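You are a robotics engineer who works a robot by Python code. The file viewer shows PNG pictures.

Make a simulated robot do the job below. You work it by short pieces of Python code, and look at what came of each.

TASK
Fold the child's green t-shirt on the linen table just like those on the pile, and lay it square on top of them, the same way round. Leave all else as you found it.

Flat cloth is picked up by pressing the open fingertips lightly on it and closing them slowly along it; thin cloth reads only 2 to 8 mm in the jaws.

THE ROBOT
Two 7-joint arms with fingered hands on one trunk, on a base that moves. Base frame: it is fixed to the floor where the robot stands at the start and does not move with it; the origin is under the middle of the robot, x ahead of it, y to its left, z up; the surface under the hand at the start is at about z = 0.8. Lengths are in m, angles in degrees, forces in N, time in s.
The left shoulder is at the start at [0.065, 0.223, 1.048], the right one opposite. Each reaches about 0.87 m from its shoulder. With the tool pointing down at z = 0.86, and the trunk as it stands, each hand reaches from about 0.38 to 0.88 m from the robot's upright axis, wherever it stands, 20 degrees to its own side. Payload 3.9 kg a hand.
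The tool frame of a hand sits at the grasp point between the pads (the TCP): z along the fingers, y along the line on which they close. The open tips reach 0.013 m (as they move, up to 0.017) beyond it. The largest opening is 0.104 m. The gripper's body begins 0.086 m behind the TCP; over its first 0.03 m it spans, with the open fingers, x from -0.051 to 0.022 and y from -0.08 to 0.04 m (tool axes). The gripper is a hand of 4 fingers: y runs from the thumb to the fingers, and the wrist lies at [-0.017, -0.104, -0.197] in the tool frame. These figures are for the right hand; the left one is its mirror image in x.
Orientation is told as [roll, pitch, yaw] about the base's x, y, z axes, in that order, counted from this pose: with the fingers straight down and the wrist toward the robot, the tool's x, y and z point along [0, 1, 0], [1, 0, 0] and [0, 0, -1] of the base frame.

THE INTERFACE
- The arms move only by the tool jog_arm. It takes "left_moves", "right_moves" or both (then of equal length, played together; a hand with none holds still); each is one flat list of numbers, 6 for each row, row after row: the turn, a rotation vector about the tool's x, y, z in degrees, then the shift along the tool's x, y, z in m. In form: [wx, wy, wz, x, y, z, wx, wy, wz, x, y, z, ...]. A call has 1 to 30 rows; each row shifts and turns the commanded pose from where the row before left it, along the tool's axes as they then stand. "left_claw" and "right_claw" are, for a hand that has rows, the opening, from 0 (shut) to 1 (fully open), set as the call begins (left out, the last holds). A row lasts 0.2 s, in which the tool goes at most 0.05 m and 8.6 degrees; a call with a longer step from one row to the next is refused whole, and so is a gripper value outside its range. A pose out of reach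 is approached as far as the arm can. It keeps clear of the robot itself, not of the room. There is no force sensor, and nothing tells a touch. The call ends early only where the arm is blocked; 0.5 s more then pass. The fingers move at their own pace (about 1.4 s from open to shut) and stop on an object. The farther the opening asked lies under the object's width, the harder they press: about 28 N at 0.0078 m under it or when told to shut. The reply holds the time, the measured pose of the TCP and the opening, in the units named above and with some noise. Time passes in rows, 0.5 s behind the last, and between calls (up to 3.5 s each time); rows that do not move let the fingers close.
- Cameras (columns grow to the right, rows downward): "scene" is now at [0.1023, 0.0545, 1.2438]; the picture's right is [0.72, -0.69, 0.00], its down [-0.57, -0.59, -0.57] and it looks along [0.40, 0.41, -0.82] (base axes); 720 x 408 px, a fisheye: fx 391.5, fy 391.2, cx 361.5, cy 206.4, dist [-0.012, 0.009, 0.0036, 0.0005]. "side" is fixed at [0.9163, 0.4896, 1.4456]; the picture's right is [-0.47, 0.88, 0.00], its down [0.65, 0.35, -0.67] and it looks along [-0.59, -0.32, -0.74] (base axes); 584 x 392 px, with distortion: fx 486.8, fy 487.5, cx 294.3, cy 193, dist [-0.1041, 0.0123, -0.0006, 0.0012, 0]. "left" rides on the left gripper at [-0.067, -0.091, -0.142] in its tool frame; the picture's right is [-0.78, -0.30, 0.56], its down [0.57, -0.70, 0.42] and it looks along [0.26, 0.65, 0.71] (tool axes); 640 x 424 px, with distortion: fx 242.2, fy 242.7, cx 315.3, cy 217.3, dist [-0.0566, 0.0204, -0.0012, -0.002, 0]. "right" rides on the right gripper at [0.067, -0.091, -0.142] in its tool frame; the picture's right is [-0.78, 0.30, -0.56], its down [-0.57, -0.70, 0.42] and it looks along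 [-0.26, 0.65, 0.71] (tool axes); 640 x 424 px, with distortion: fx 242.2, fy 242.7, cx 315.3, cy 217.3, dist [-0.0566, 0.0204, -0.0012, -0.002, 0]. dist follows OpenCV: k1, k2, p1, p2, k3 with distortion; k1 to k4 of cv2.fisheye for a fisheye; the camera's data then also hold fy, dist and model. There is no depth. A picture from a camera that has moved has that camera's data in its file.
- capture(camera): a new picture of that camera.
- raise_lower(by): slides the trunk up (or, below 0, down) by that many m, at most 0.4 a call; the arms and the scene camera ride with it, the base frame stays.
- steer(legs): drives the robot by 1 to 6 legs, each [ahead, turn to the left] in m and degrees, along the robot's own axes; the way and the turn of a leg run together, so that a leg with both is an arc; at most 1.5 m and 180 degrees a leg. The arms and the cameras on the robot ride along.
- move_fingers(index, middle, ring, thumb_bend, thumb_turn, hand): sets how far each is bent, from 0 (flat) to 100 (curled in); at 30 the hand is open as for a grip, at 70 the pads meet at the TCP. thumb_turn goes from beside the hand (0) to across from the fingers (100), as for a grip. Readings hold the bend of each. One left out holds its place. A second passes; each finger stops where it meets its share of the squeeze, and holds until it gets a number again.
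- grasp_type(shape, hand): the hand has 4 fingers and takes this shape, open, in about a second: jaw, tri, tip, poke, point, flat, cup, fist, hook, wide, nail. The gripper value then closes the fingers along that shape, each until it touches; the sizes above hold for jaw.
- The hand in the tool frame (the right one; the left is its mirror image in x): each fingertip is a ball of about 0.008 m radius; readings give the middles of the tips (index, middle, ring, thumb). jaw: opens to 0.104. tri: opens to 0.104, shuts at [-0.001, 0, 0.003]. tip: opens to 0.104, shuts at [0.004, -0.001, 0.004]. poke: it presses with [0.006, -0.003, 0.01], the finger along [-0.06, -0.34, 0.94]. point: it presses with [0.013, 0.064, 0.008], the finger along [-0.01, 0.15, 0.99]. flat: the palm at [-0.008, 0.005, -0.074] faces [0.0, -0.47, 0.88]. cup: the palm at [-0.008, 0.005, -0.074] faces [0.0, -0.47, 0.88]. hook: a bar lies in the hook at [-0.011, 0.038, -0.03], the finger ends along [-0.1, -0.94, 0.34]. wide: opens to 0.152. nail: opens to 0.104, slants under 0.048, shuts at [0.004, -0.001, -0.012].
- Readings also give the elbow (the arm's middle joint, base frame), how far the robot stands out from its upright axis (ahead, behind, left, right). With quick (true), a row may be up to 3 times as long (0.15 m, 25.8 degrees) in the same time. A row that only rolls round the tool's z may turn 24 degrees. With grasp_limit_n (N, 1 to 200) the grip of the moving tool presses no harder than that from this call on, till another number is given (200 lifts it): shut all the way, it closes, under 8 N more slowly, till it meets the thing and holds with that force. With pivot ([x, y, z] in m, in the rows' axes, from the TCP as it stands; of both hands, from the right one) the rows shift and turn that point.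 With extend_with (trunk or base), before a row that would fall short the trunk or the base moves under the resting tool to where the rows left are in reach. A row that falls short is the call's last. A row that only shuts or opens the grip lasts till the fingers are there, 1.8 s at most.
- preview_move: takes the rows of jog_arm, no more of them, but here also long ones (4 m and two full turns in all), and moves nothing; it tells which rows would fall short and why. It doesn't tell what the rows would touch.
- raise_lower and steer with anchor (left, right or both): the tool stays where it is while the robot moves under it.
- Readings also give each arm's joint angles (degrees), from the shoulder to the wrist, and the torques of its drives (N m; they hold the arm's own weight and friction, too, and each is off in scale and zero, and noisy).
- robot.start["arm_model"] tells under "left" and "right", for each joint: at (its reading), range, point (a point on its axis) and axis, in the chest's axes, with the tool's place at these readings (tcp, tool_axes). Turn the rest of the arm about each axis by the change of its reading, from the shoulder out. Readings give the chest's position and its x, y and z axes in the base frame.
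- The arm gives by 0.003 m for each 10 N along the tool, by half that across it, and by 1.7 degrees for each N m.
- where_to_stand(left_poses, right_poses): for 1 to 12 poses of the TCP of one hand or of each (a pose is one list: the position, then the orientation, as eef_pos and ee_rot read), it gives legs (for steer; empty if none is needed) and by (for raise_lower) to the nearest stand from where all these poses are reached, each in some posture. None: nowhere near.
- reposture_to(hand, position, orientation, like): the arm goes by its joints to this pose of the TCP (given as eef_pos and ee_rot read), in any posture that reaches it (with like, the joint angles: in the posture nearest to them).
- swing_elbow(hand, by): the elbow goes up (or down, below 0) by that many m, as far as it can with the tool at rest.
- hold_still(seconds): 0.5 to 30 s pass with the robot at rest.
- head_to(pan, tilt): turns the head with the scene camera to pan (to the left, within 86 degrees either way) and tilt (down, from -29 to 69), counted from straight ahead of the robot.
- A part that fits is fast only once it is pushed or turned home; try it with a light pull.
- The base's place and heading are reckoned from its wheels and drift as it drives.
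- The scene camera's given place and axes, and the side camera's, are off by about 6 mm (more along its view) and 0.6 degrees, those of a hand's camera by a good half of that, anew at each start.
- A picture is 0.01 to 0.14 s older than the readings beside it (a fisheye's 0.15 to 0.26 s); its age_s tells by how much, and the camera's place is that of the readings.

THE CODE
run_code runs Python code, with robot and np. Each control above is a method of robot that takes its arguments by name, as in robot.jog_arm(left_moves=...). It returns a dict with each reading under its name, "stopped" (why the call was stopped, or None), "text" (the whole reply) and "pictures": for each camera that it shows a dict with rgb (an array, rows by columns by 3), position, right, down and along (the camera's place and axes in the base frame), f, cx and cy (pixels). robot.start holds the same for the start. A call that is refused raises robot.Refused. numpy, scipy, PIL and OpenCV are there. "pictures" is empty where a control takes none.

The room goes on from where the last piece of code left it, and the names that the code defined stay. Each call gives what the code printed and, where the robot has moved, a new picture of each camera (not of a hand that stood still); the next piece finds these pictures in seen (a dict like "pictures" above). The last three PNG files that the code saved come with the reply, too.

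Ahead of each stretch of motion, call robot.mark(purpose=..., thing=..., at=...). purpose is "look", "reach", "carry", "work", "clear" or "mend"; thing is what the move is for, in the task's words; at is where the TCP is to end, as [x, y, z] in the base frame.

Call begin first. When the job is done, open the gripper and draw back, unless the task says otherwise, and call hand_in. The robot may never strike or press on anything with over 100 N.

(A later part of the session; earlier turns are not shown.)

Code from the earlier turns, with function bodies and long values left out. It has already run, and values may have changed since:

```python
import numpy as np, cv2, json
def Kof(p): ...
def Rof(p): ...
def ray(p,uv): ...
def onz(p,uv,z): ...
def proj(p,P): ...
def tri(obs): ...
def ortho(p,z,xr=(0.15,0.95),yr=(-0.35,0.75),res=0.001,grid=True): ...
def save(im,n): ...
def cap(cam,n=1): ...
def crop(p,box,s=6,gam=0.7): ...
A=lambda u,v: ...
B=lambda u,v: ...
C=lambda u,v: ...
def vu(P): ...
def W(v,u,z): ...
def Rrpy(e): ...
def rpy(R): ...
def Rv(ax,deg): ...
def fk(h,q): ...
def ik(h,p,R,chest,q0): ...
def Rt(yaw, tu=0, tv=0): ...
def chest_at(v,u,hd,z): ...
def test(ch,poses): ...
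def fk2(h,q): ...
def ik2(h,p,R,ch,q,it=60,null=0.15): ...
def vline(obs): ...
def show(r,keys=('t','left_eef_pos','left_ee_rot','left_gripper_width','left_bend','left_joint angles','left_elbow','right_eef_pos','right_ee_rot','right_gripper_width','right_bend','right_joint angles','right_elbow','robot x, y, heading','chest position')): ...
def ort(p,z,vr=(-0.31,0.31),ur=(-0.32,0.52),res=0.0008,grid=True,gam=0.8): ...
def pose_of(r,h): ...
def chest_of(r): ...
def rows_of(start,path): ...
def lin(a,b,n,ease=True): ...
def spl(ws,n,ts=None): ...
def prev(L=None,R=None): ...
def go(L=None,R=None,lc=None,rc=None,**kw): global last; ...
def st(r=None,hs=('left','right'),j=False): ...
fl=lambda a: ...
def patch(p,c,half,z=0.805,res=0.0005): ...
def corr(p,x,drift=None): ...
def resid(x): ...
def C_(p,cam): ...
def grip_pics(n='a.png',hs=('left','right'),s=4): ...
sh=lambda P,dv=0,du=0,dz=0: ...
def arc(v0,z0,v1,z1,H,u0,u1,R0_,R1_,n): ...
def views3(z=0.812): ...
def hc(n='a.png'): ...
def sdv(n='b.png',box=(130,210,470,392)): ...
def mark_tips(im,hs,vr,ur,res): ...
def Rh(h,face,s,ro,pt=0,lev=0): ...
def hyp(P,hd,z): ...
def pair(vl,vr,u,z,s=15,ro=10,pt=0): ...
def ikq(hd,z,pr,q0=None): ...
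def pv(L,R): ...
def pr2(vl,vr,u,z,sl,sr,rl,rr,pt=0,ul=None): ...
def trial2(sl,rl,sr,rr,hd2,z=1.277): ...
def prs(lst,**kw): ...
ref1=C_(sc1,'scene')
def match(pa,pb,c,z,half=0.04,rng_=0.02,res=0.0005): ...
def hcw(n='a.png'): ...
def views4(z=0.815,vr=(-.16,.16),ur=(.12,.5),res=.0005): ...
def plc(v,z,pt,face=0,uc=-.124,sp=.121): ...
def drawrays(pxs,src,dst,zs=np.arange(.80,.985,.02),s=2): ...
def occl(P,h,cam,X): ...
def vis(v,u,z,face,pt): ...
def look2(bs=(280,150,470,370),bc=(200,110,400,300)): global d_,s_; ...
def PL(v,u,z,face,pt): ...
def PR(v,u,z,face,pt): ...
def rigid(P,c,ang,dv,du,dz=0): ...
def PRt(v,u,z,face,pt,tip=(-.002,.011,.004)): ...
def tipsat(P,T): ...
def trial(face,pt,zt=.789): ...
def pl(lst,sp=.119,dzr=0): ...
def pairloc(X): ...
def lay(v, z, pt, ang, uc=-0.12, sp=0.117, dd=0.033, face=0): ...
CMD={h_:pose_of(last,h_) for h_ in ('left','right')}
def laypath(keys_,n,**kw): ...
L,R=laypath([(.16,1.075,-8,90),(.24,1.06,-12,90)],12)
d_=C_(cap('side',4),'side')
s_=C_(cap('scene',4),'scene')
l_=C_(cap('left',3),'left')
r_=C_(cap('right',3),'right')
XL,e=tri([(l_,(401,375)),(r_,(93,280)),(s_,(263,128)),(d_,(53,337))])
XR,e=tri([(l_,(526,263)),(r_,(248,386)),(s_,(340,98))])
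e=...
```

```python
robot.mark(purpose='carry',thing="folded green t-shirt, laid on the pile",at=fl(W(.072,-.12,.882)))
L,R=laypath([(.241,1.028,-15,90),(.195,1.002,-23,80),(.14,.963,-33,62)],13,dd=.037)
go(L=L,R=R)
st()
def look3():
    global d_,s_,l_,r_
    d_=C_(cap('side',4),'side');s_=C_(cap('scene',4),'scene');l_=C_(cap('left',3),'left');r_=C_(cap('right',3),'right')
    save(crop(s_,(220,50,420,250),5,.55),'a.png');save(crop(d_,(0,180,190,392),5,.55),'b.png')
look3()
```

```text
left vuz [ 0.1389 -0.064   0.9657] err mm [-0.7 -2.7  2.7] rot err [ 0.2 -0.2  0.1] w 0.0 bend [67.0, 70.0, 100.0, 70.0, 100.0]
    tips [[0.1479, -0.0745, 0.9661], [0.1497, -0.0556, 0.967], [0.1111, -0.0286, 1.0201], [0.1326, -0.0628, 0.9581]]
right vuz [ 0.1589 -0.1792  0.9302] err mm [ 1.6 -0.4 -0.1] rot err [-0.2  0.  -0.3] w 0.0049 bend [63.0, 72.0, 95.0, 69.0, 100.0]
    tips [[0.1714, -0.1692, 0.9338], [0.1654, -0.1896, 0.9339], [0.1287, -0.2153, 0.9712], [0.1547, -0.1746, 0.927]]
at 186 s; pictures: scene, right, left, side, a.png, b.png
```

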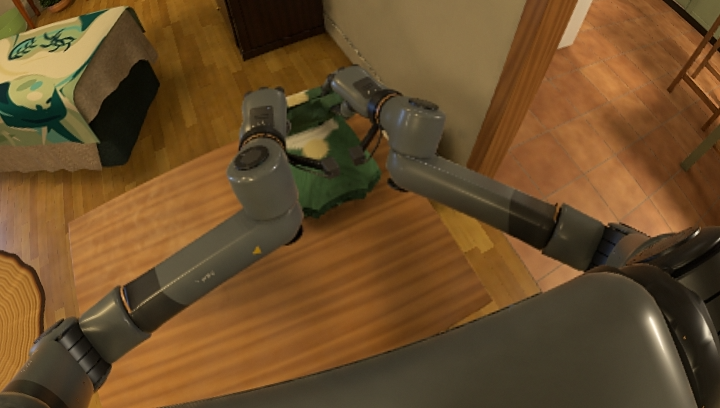

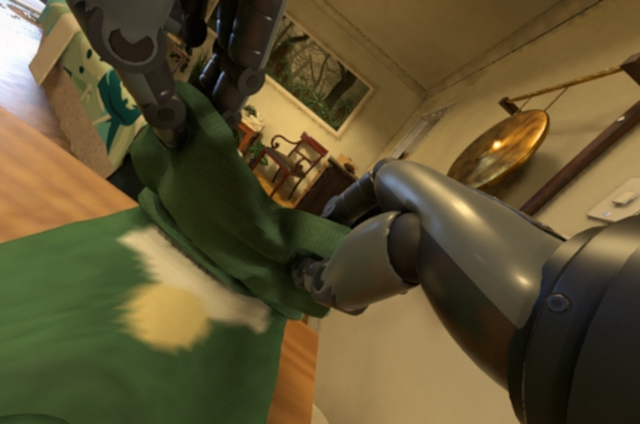

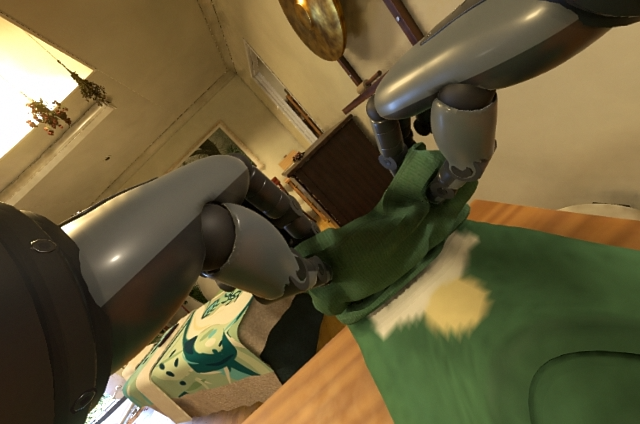

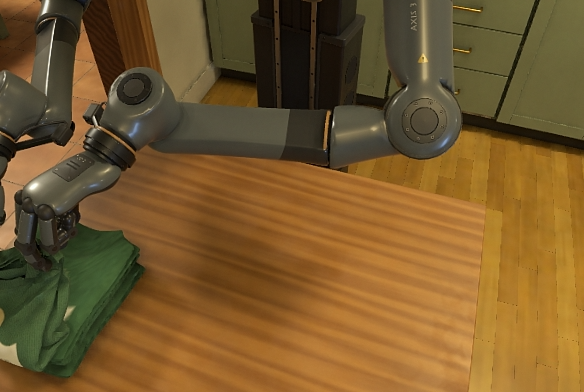

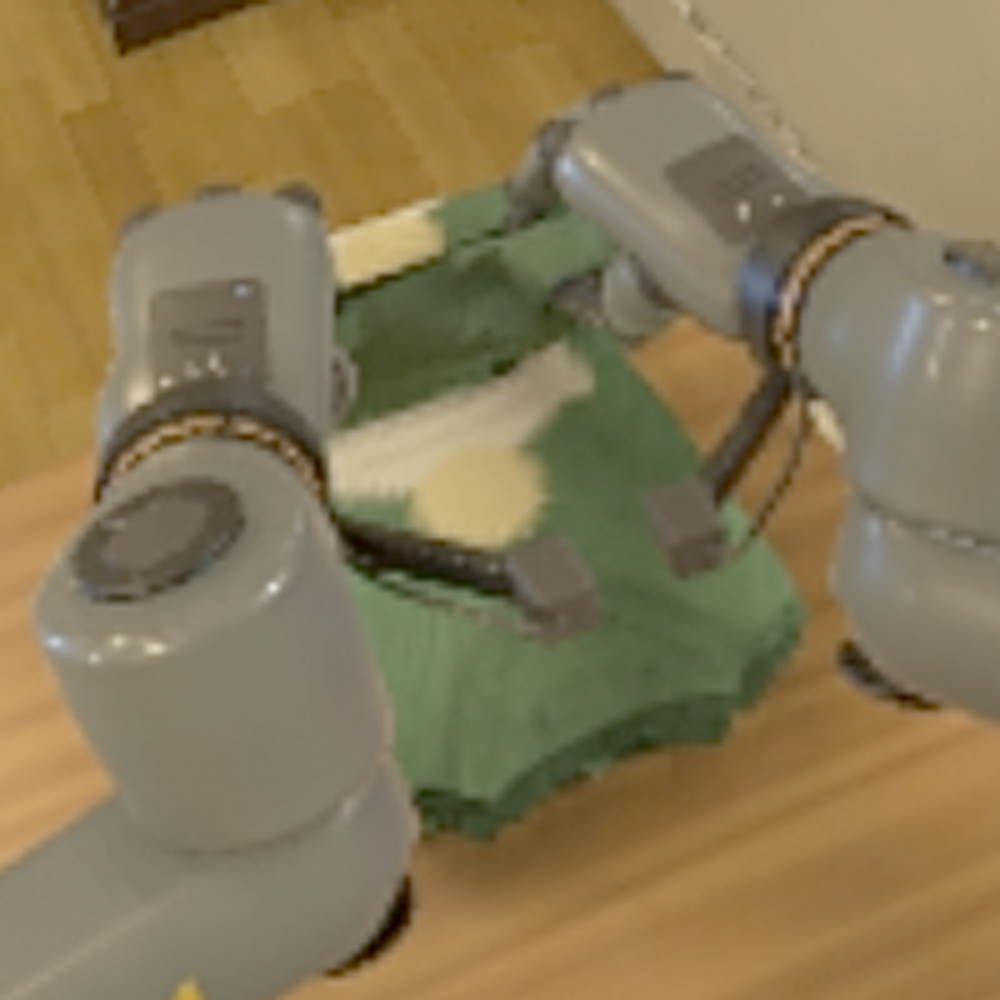

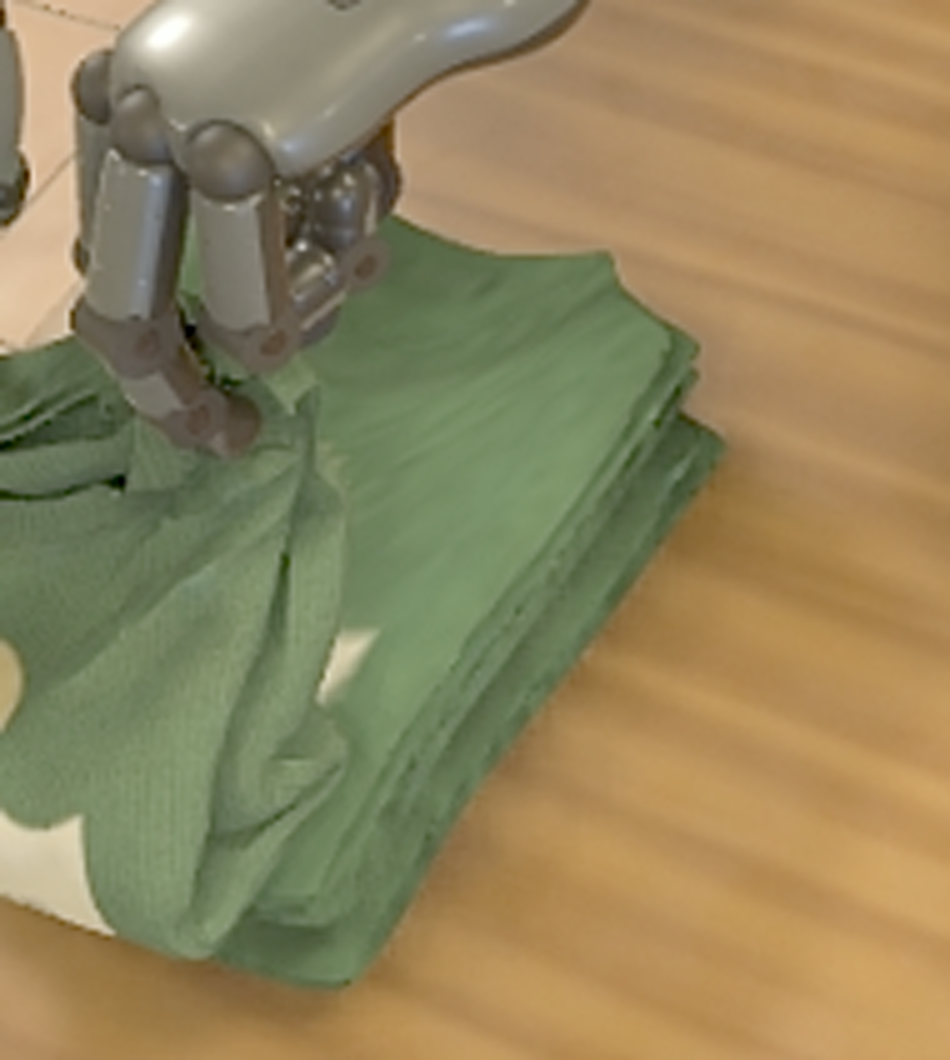

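```python
L,R=laypath([(.105,.955,-38,42),(.075,.93,-44,24),(.06,.905,-48,12)],9,dd=.035)
go(L=L,R=R)
st();look3();hcw('c.png')
```

```text
left vuz [ 0.0597 -0.0631  0.9056] err mm [-0.  -1.6  0.6] rot err [ 0.1 -0.2 -0.1] w 0.0 bend [67.0, 70.0, 100.0, 70.0, 100.0]
    tips [[0.0683, -0.0735, 0.9083], [0.0697, -0.0547, 0.9096], [0.0186, -0.0275, 0.9508], [0.0556, -0.0619, 0.8966]]
right vuz [ 0.0954 -0.1805  0.8973] err mm [ 1.5 -1.8 -0.4] rot err [-0.1  0.   0.1] w 0.0048 bend [63.0, 72.0, 95.0, 69.0, 100.0]
    tips [[0.1066, -0.1707, 0.904], [0.1007, -0.191, 0.9025], [0.0556, -0.2166, 0.9291], [0.0922, -0.1759, 0.8932]]
at 188 s; pictures: scene, right, left, side, a.png, b.png, c.png
```

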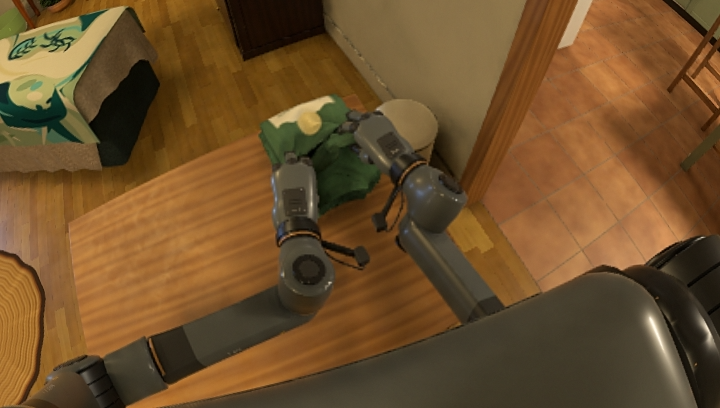

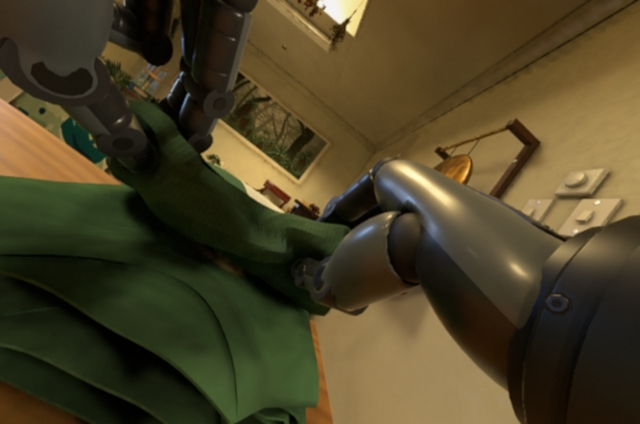

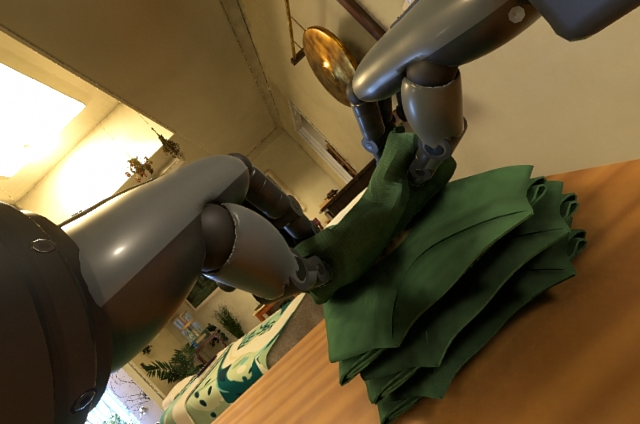

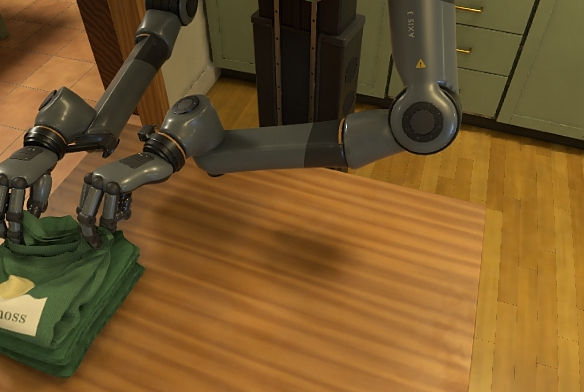

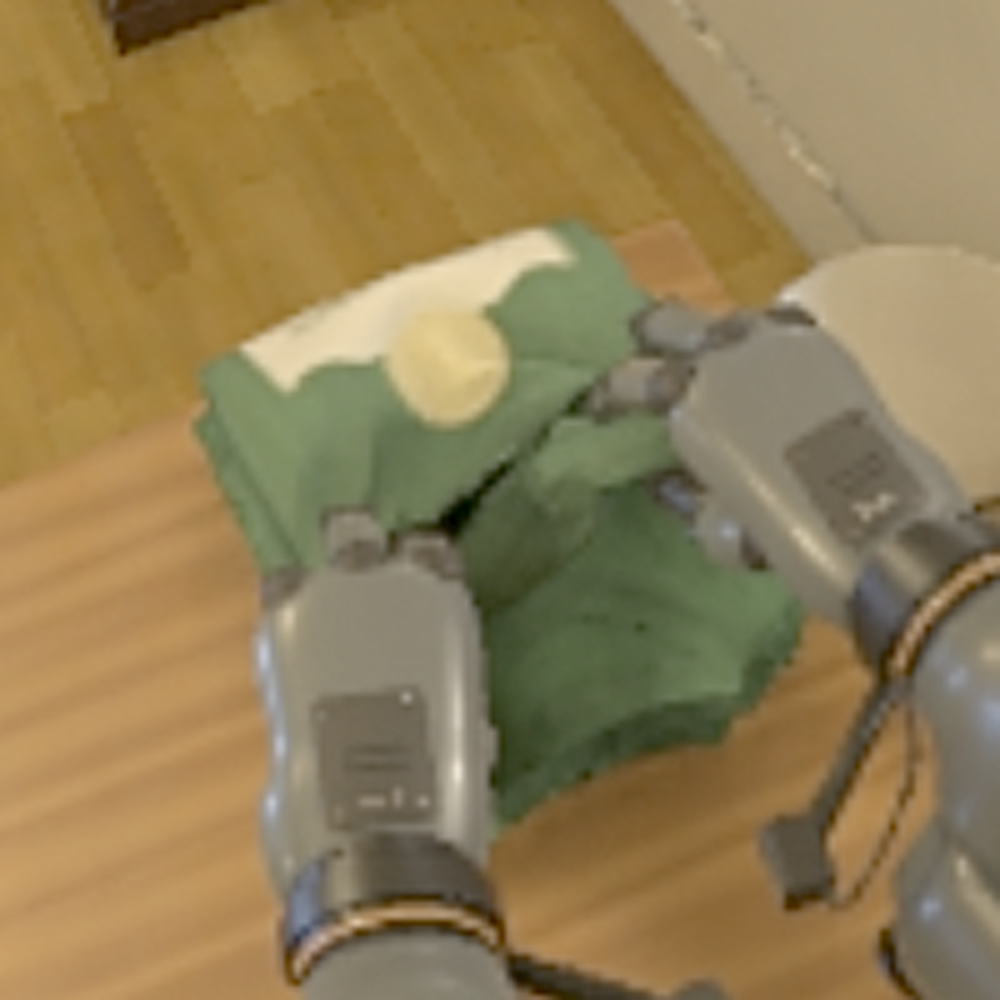

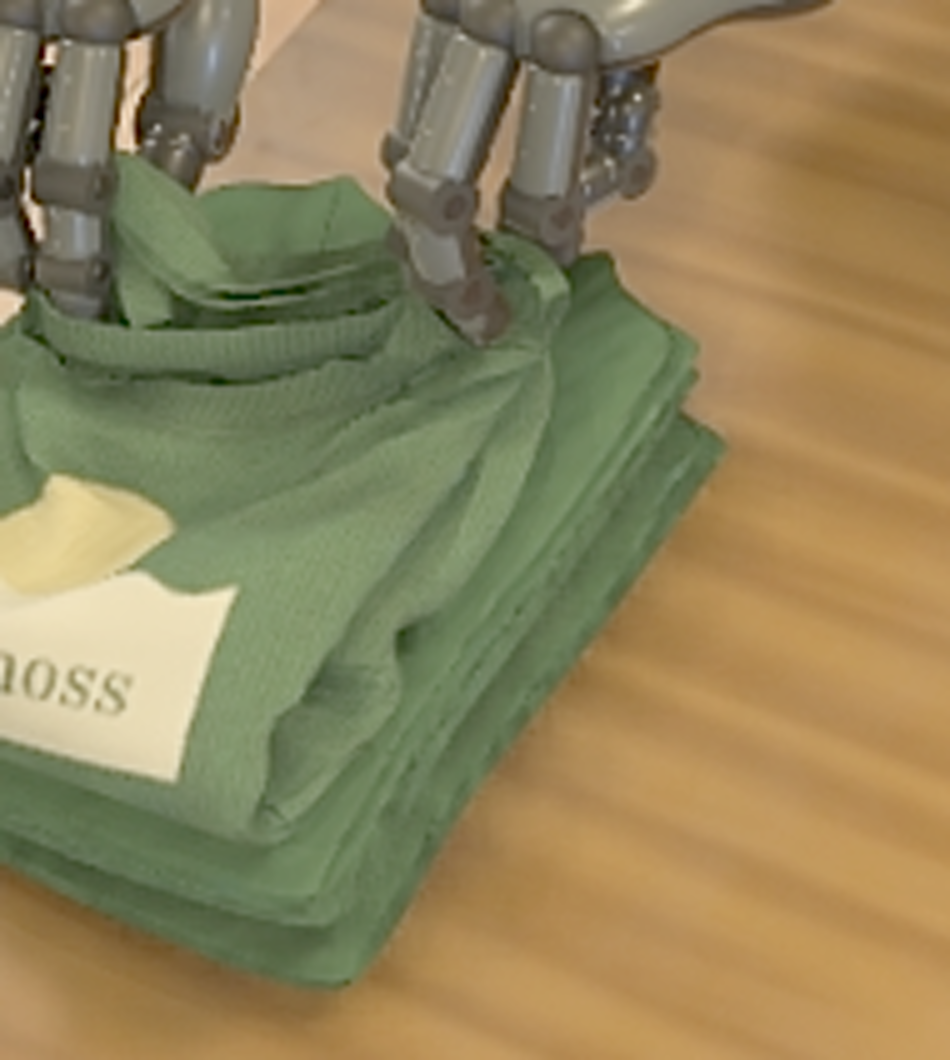

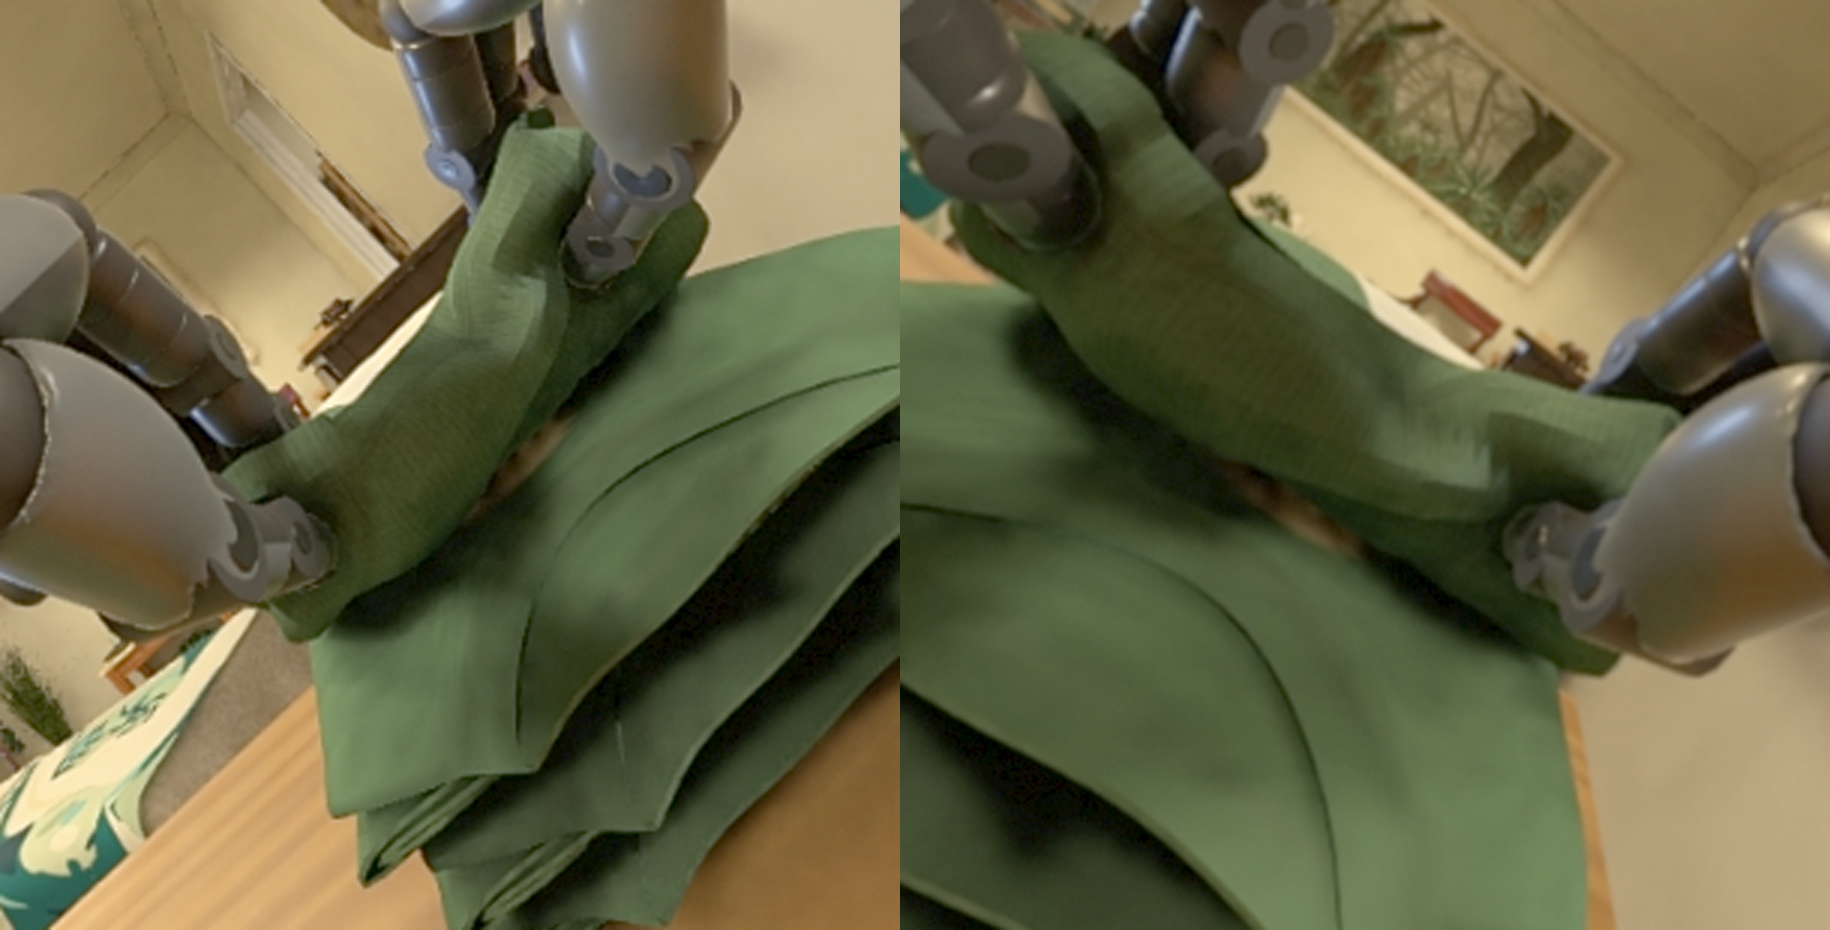

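```python
save(np.hstack([ort(ref1,.856,vr=(-.05,.28),ur=(-.27,.02),res=.0006)]+[ort(p_,.885,vr=(-.05,.28),ur=(-.27,.02),res=.0006) for p_ in (s_,d_)]),'c.png')
for nm,obs_ in [('fold left',[(s_,(260.5,126)),(d_,(52,347))]),('banner far L',[(s_,(269,120)),(d_,(35.5,335.5))]),('banner near L',[(s_,(277.5,128)),(d_,(47,298))]),('sun near',[(s_,(313,135)),(d_,(11,275))]),('pleat',[(s_,(267,148)),(d_,(80,318))])]:
    X,e=tri(obs_);print(nm,vu(X).round(4),X[2].round(4),e)
save(crop(d_,(0,220,130,385),8,.5),'b.png')
```

```text
fold left [ 0.2133 -0.0401] 0.8837 [array([-0.5,  0.8]), array([-1.5, -0.1])]
banner far L [ 0.2105 -0.0607] 0.8951 [array([-0.1,  0.2]), array([-0.3, -0. ])]
banner near L [ 0.1666 -0.0667] 0.9131 [array([-0.1,  0.2]), array([-0.3, -0. ])]
sun near [ 0.1446 -0.1359] 0.8948 [array([ 3.4, -6.3]), array([10.7,  1.5])]
pleat [ 0.1625 -0.0351] 0.8737 [array([-0.3,  0.5]), array([-0.9, -0.1])]
at 188 s; pictures: c.png, b.png
```

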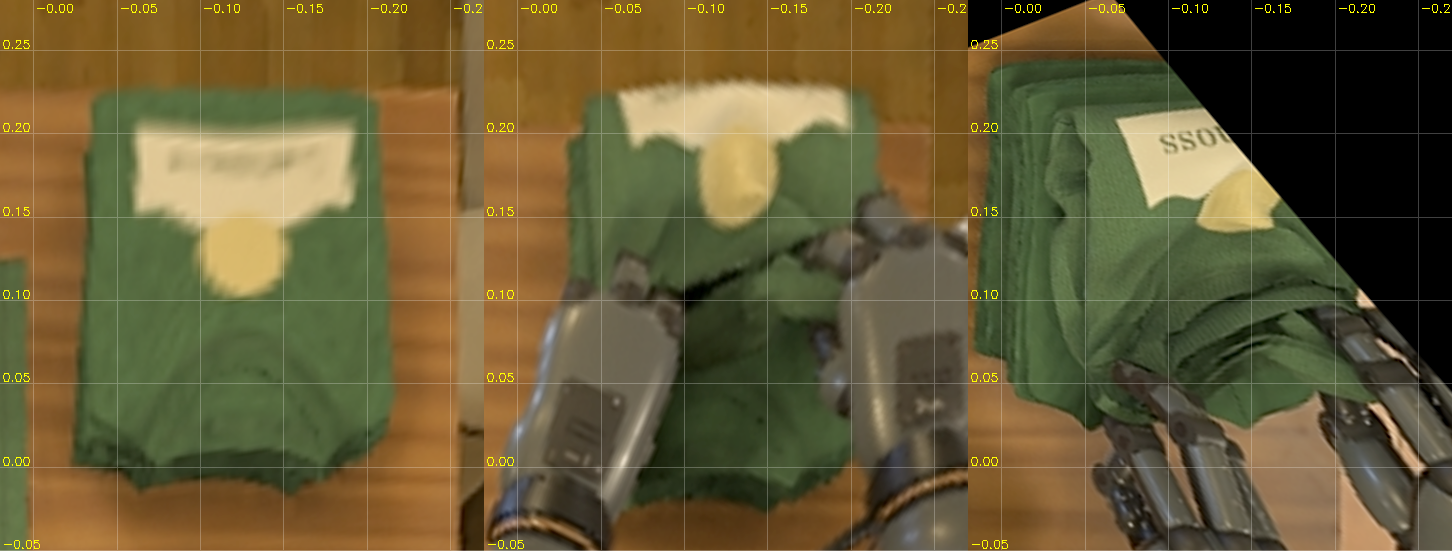

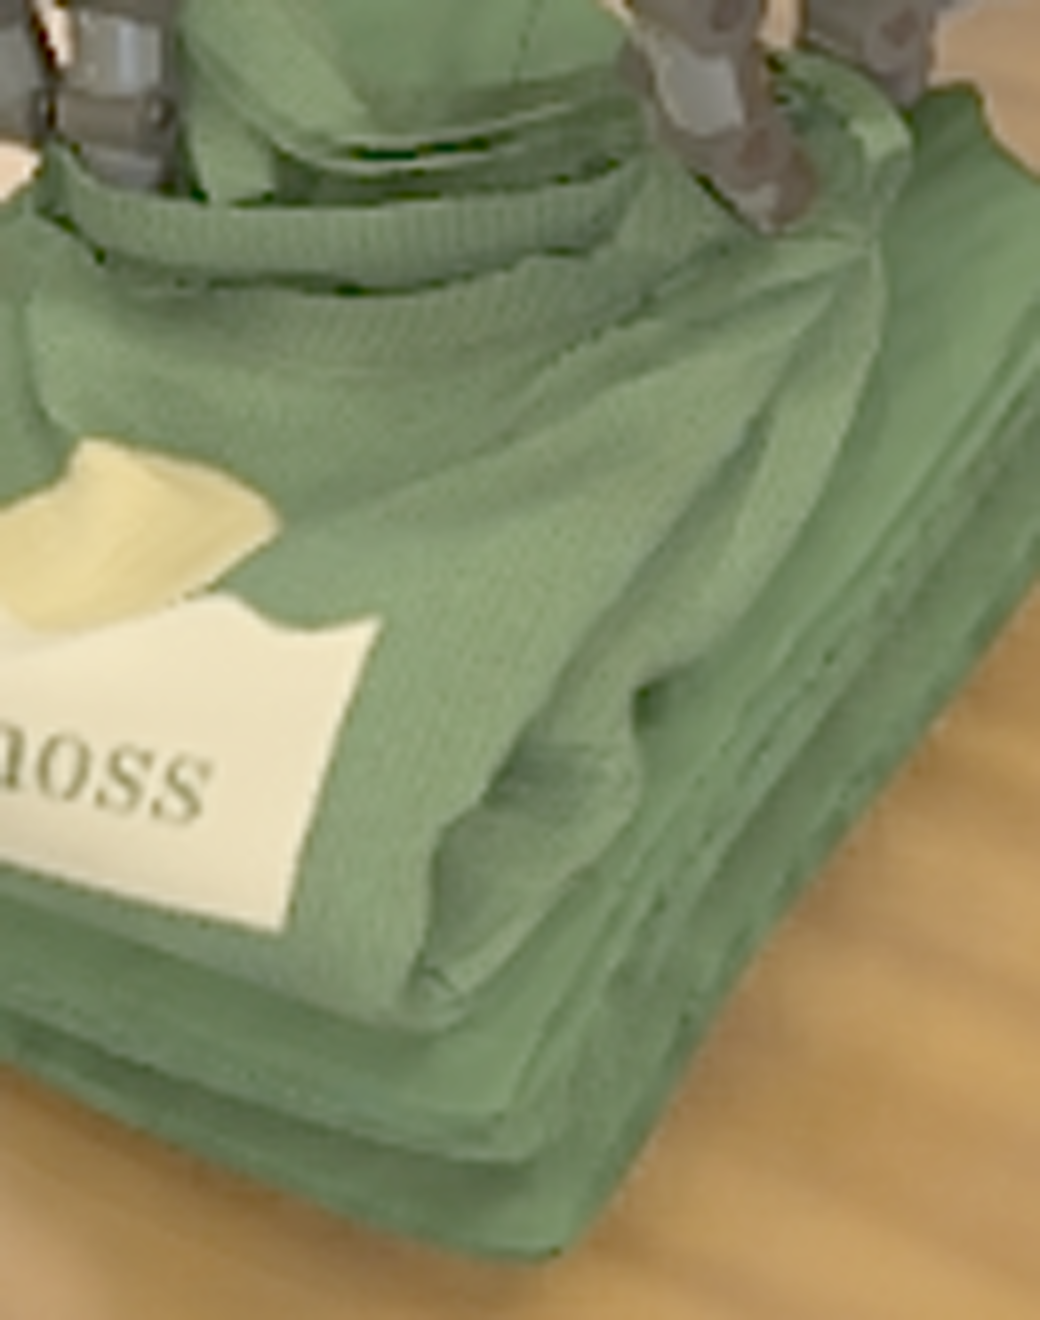

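```python
L,R=laypath([(.044,.885,-51,2)],4,dd=.034)
go(L=L,R=R)
st();look3()
save(np.hstack([ort(ref1,.856,vr=(-.05,.28),ur=(-.27,.02),res=.0006)]+[ort(p_,.885,vr=(-.05,.28),ur=(-.27,.02),res=.0006) for p_ in (s_,d_)]),'c.png')
```

```text
left vuz [ 0.0432 -0.0636  0.8855] err mm [-0.5 -2.2  0.5] rot err [0.  0.2 0.1] w 0.0 bend [67.0, 70.0, 100.0, 70.0, 100.0]
    tips [[0.0517, -0.074, 0.8886], [0.053, -0.0552, 0.8901], [-0.0005, -0.0285, 0.9285], [0.0396, -0.0623, 0.8763]]
right vuz [ 0.0811 -0.1779  0.885 ] err mm [3.  1.1 1.2] rot err [-0.1  0.3 -0.1] w 0.0048 bend [63.0, 72.0, 95.0, 69.0, 100.0]
    tips [[0.0919, -0.1681, 0.8923], [0.0865, -0.188, 0.8917], [0.0399, -0.2142, 0.9146], [0.0781, -0.1734, 0.8807]]
at 192 s; pictures: scene, right, left, side, a.png, b.png, c.png
```

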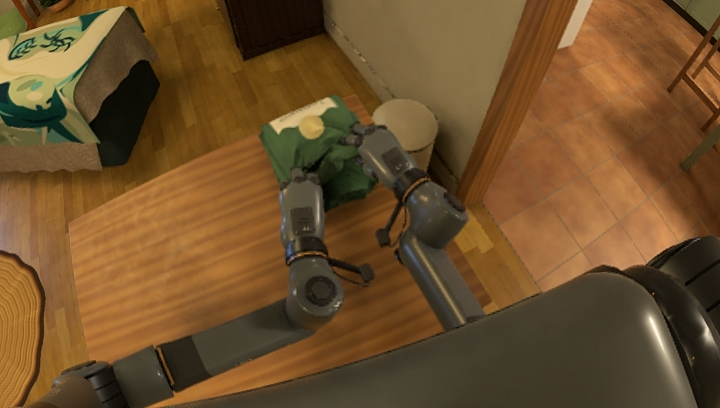

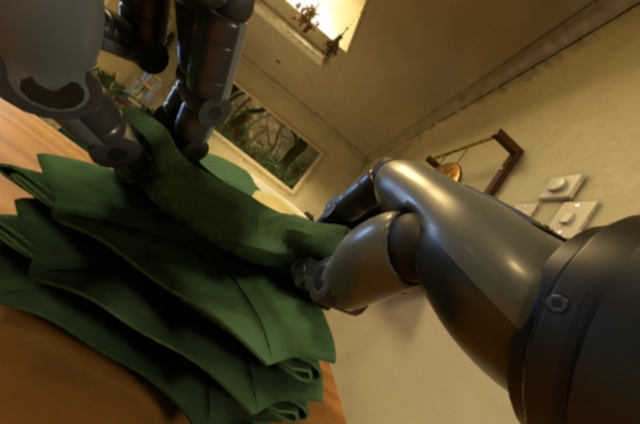

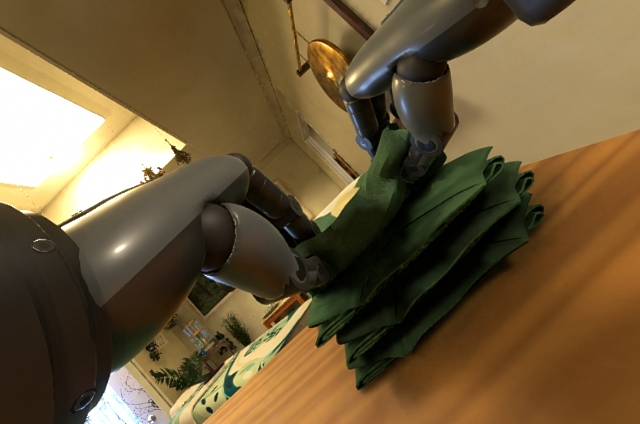

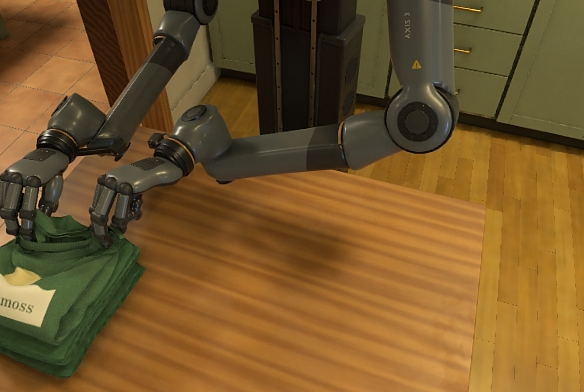

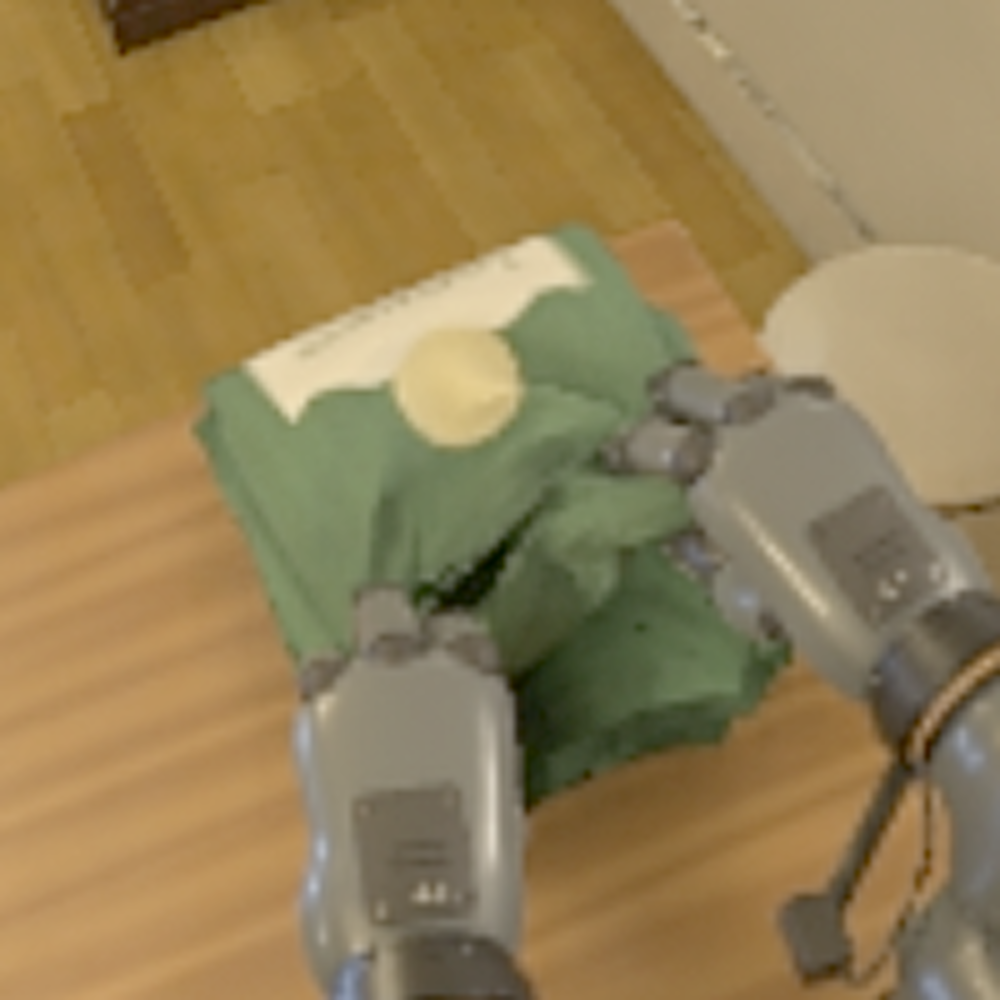

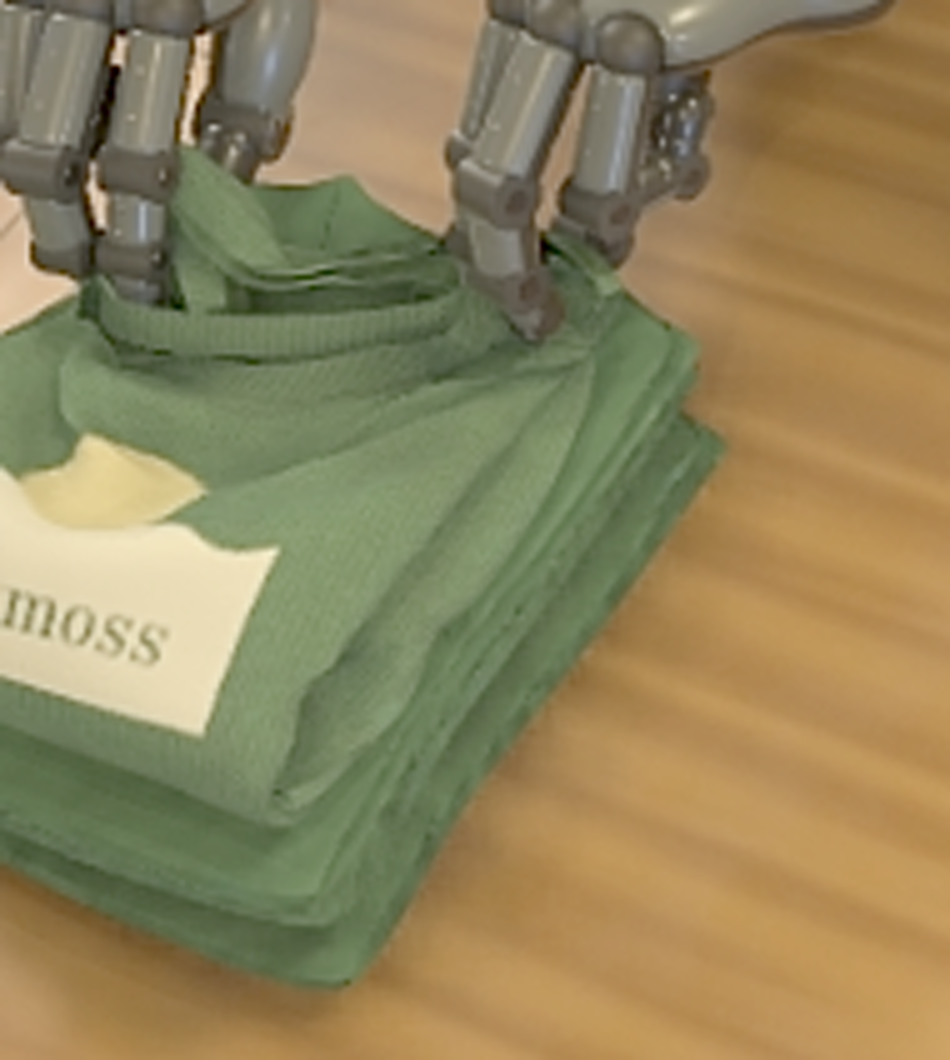

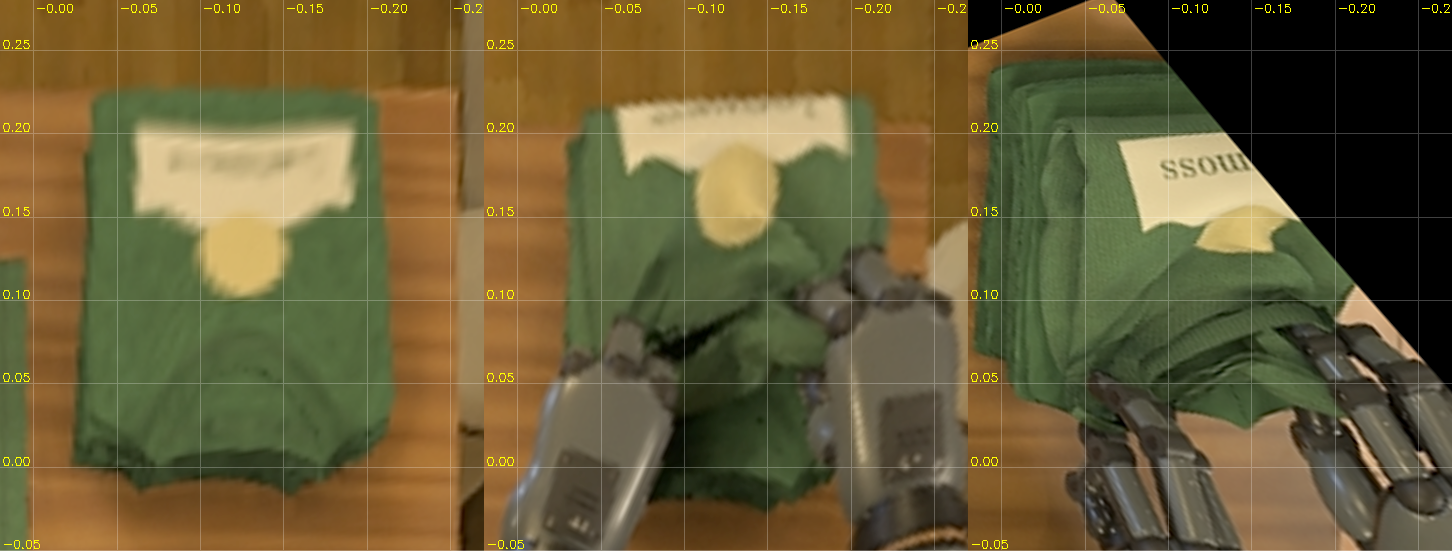

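```python
for nm,obs_ in [('fold left',[(s_,(260.5,127)),(d_,(56,344))]),('banner far L',[(s_,(269,122.5)),(d_,(40.5,326.5))]),('banner near L',[(s_,(278.5,134)),(d_,(55.5,289.5))]),('banner bump',[(s_,(285,128)),(d_,(38,284.5))]),('sun left',[(s_,(299,128)),(d_,(41,278))])]:
    X,e=tri(obs_);print(nm,vu(X).round(4),X[2].round(4),e)
save(crop(l_,(280,110,560,400),4,.45),'a.png');save(crop(r_,(0,80,360,424),3,.45),'b.png')
```

```text
fold left [ 0.2088 -0.0379] 0.8852 [array([-0.8,  1.3]), array([-2.5, -0.2])]
banner far L [ 0.1994 -0.058 ] 0.9009 [array([-0. ,  0.1]), array([-0.1, -0. ])]
banner near L [ 0.1521 -0.0634] 0.9133 [array([-0. ,  0.1]), array([-0.1, -0. ])]
banner bump [ 0.1561 -0.0811] 0.9207 [array([ 0.8, -1.4]), array([2.5, 0.4])]
sun left [ 0.1447 -0.0994] 0.9119 [array([-1.3,  2.1]), array([-3.5, -0.6])]
at 192 s; pictures: a.png, b.png
```

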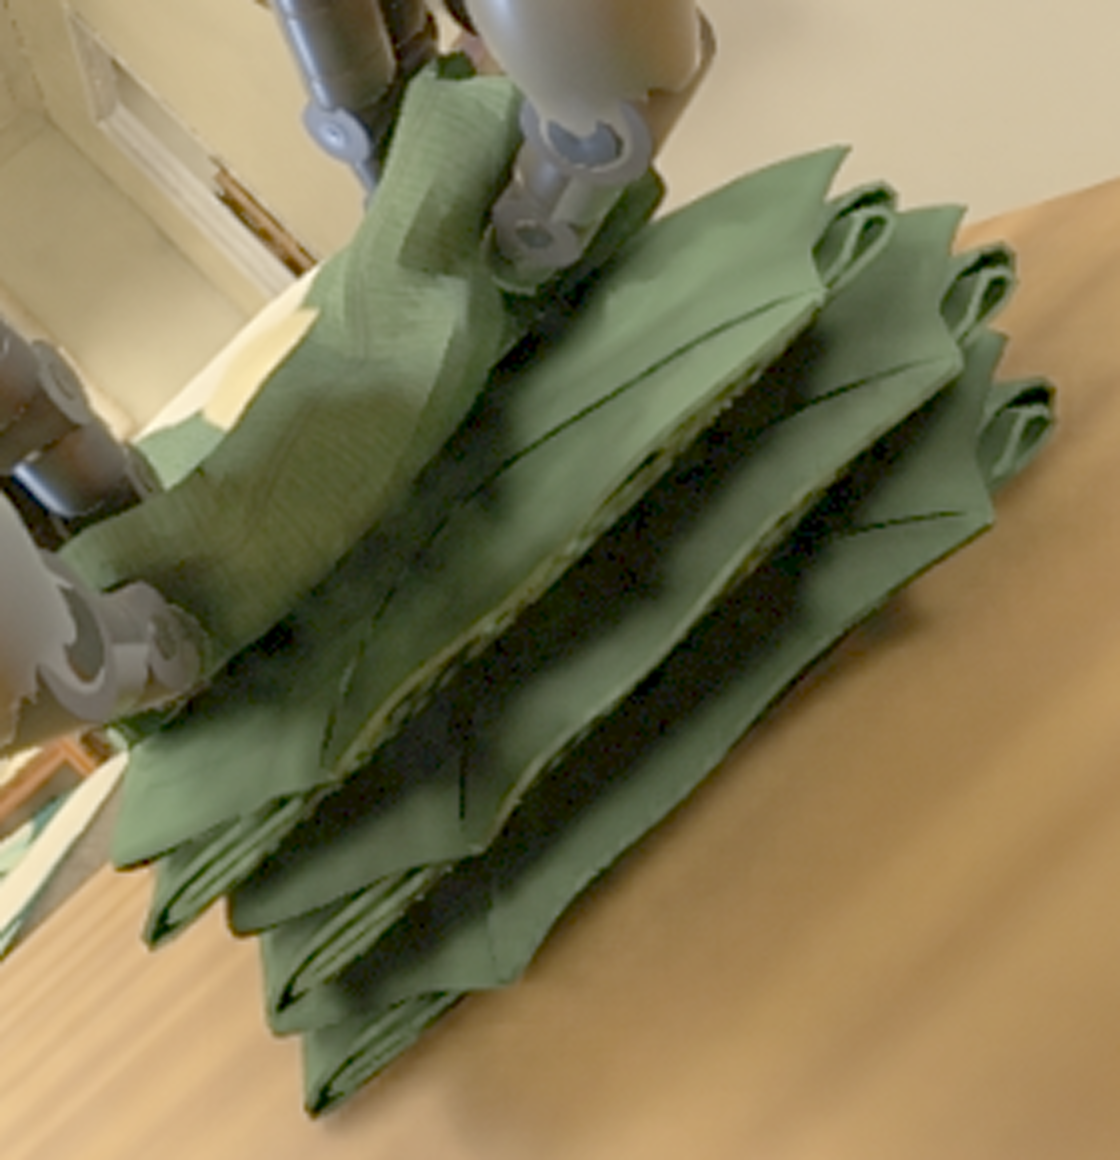

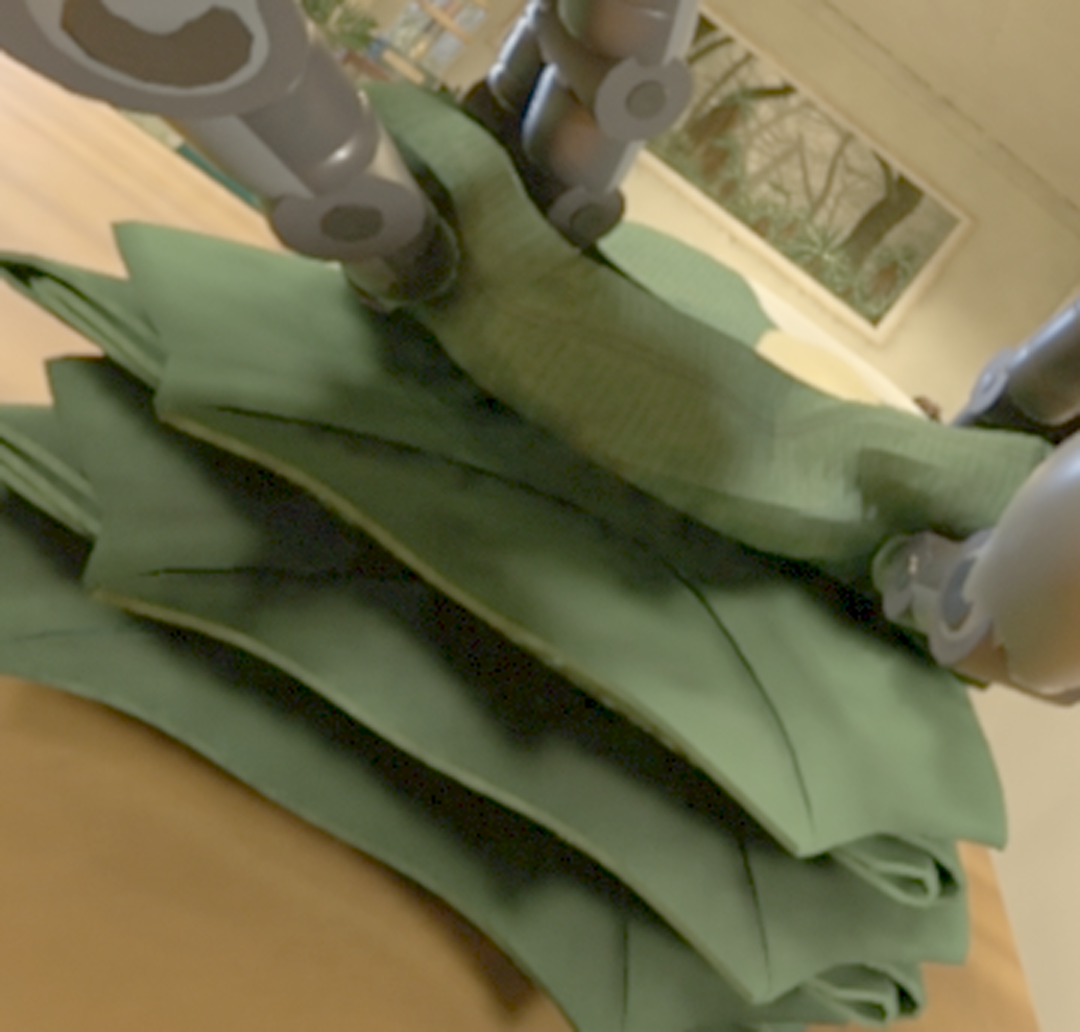

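```python
tR=sh(CMD['right'],-.014,-.002,0)
go(R=lin(CMD['right'],tR,3))
st();look3()
save(np.hstack([ort(ref1,.856,vr=(-.05,.28),ur=(-.27,.02),res=.0006)]+[ort(p_,.885,vr=(-.05,.28),ur=(-.27,.02),res=.0006) for p_ in (s_,d_)]),'c.png')
```

```text
left vuz [ 0.0432 -0.0634  0.8857] err mm [-0.5 -2.   0.7] rot err [0.  0.2 0.1] w 0.0 bend [67.0, 70.0, 100.0, 70.0, 100.0]
    tips [[0.0517, -0.0738, 0.8888], [0.053, -0.055, 0.8903], [-0.0004, -0.0283, 0.9287], [0.0396, -0.0621, 0.8765]]
right vuz [ 0.065  -0.1807  0.8847] err mm [ 1.  -0.1  0.9] rot err [-0.1  0.3 -0.1] w 0.0048 bend [63.0, 72.0, 95.0, 69.0, 100.0]
    tips [[0.0758, -0.1709, 0.892], [0.0704, -0.1908, 0.8914], [0.0237, -0.217, 0.9143], [0.062, -0.1762, 0.8804]]
at 193 s; pictures: scene, right, side, a.png, b.png, c.png
```

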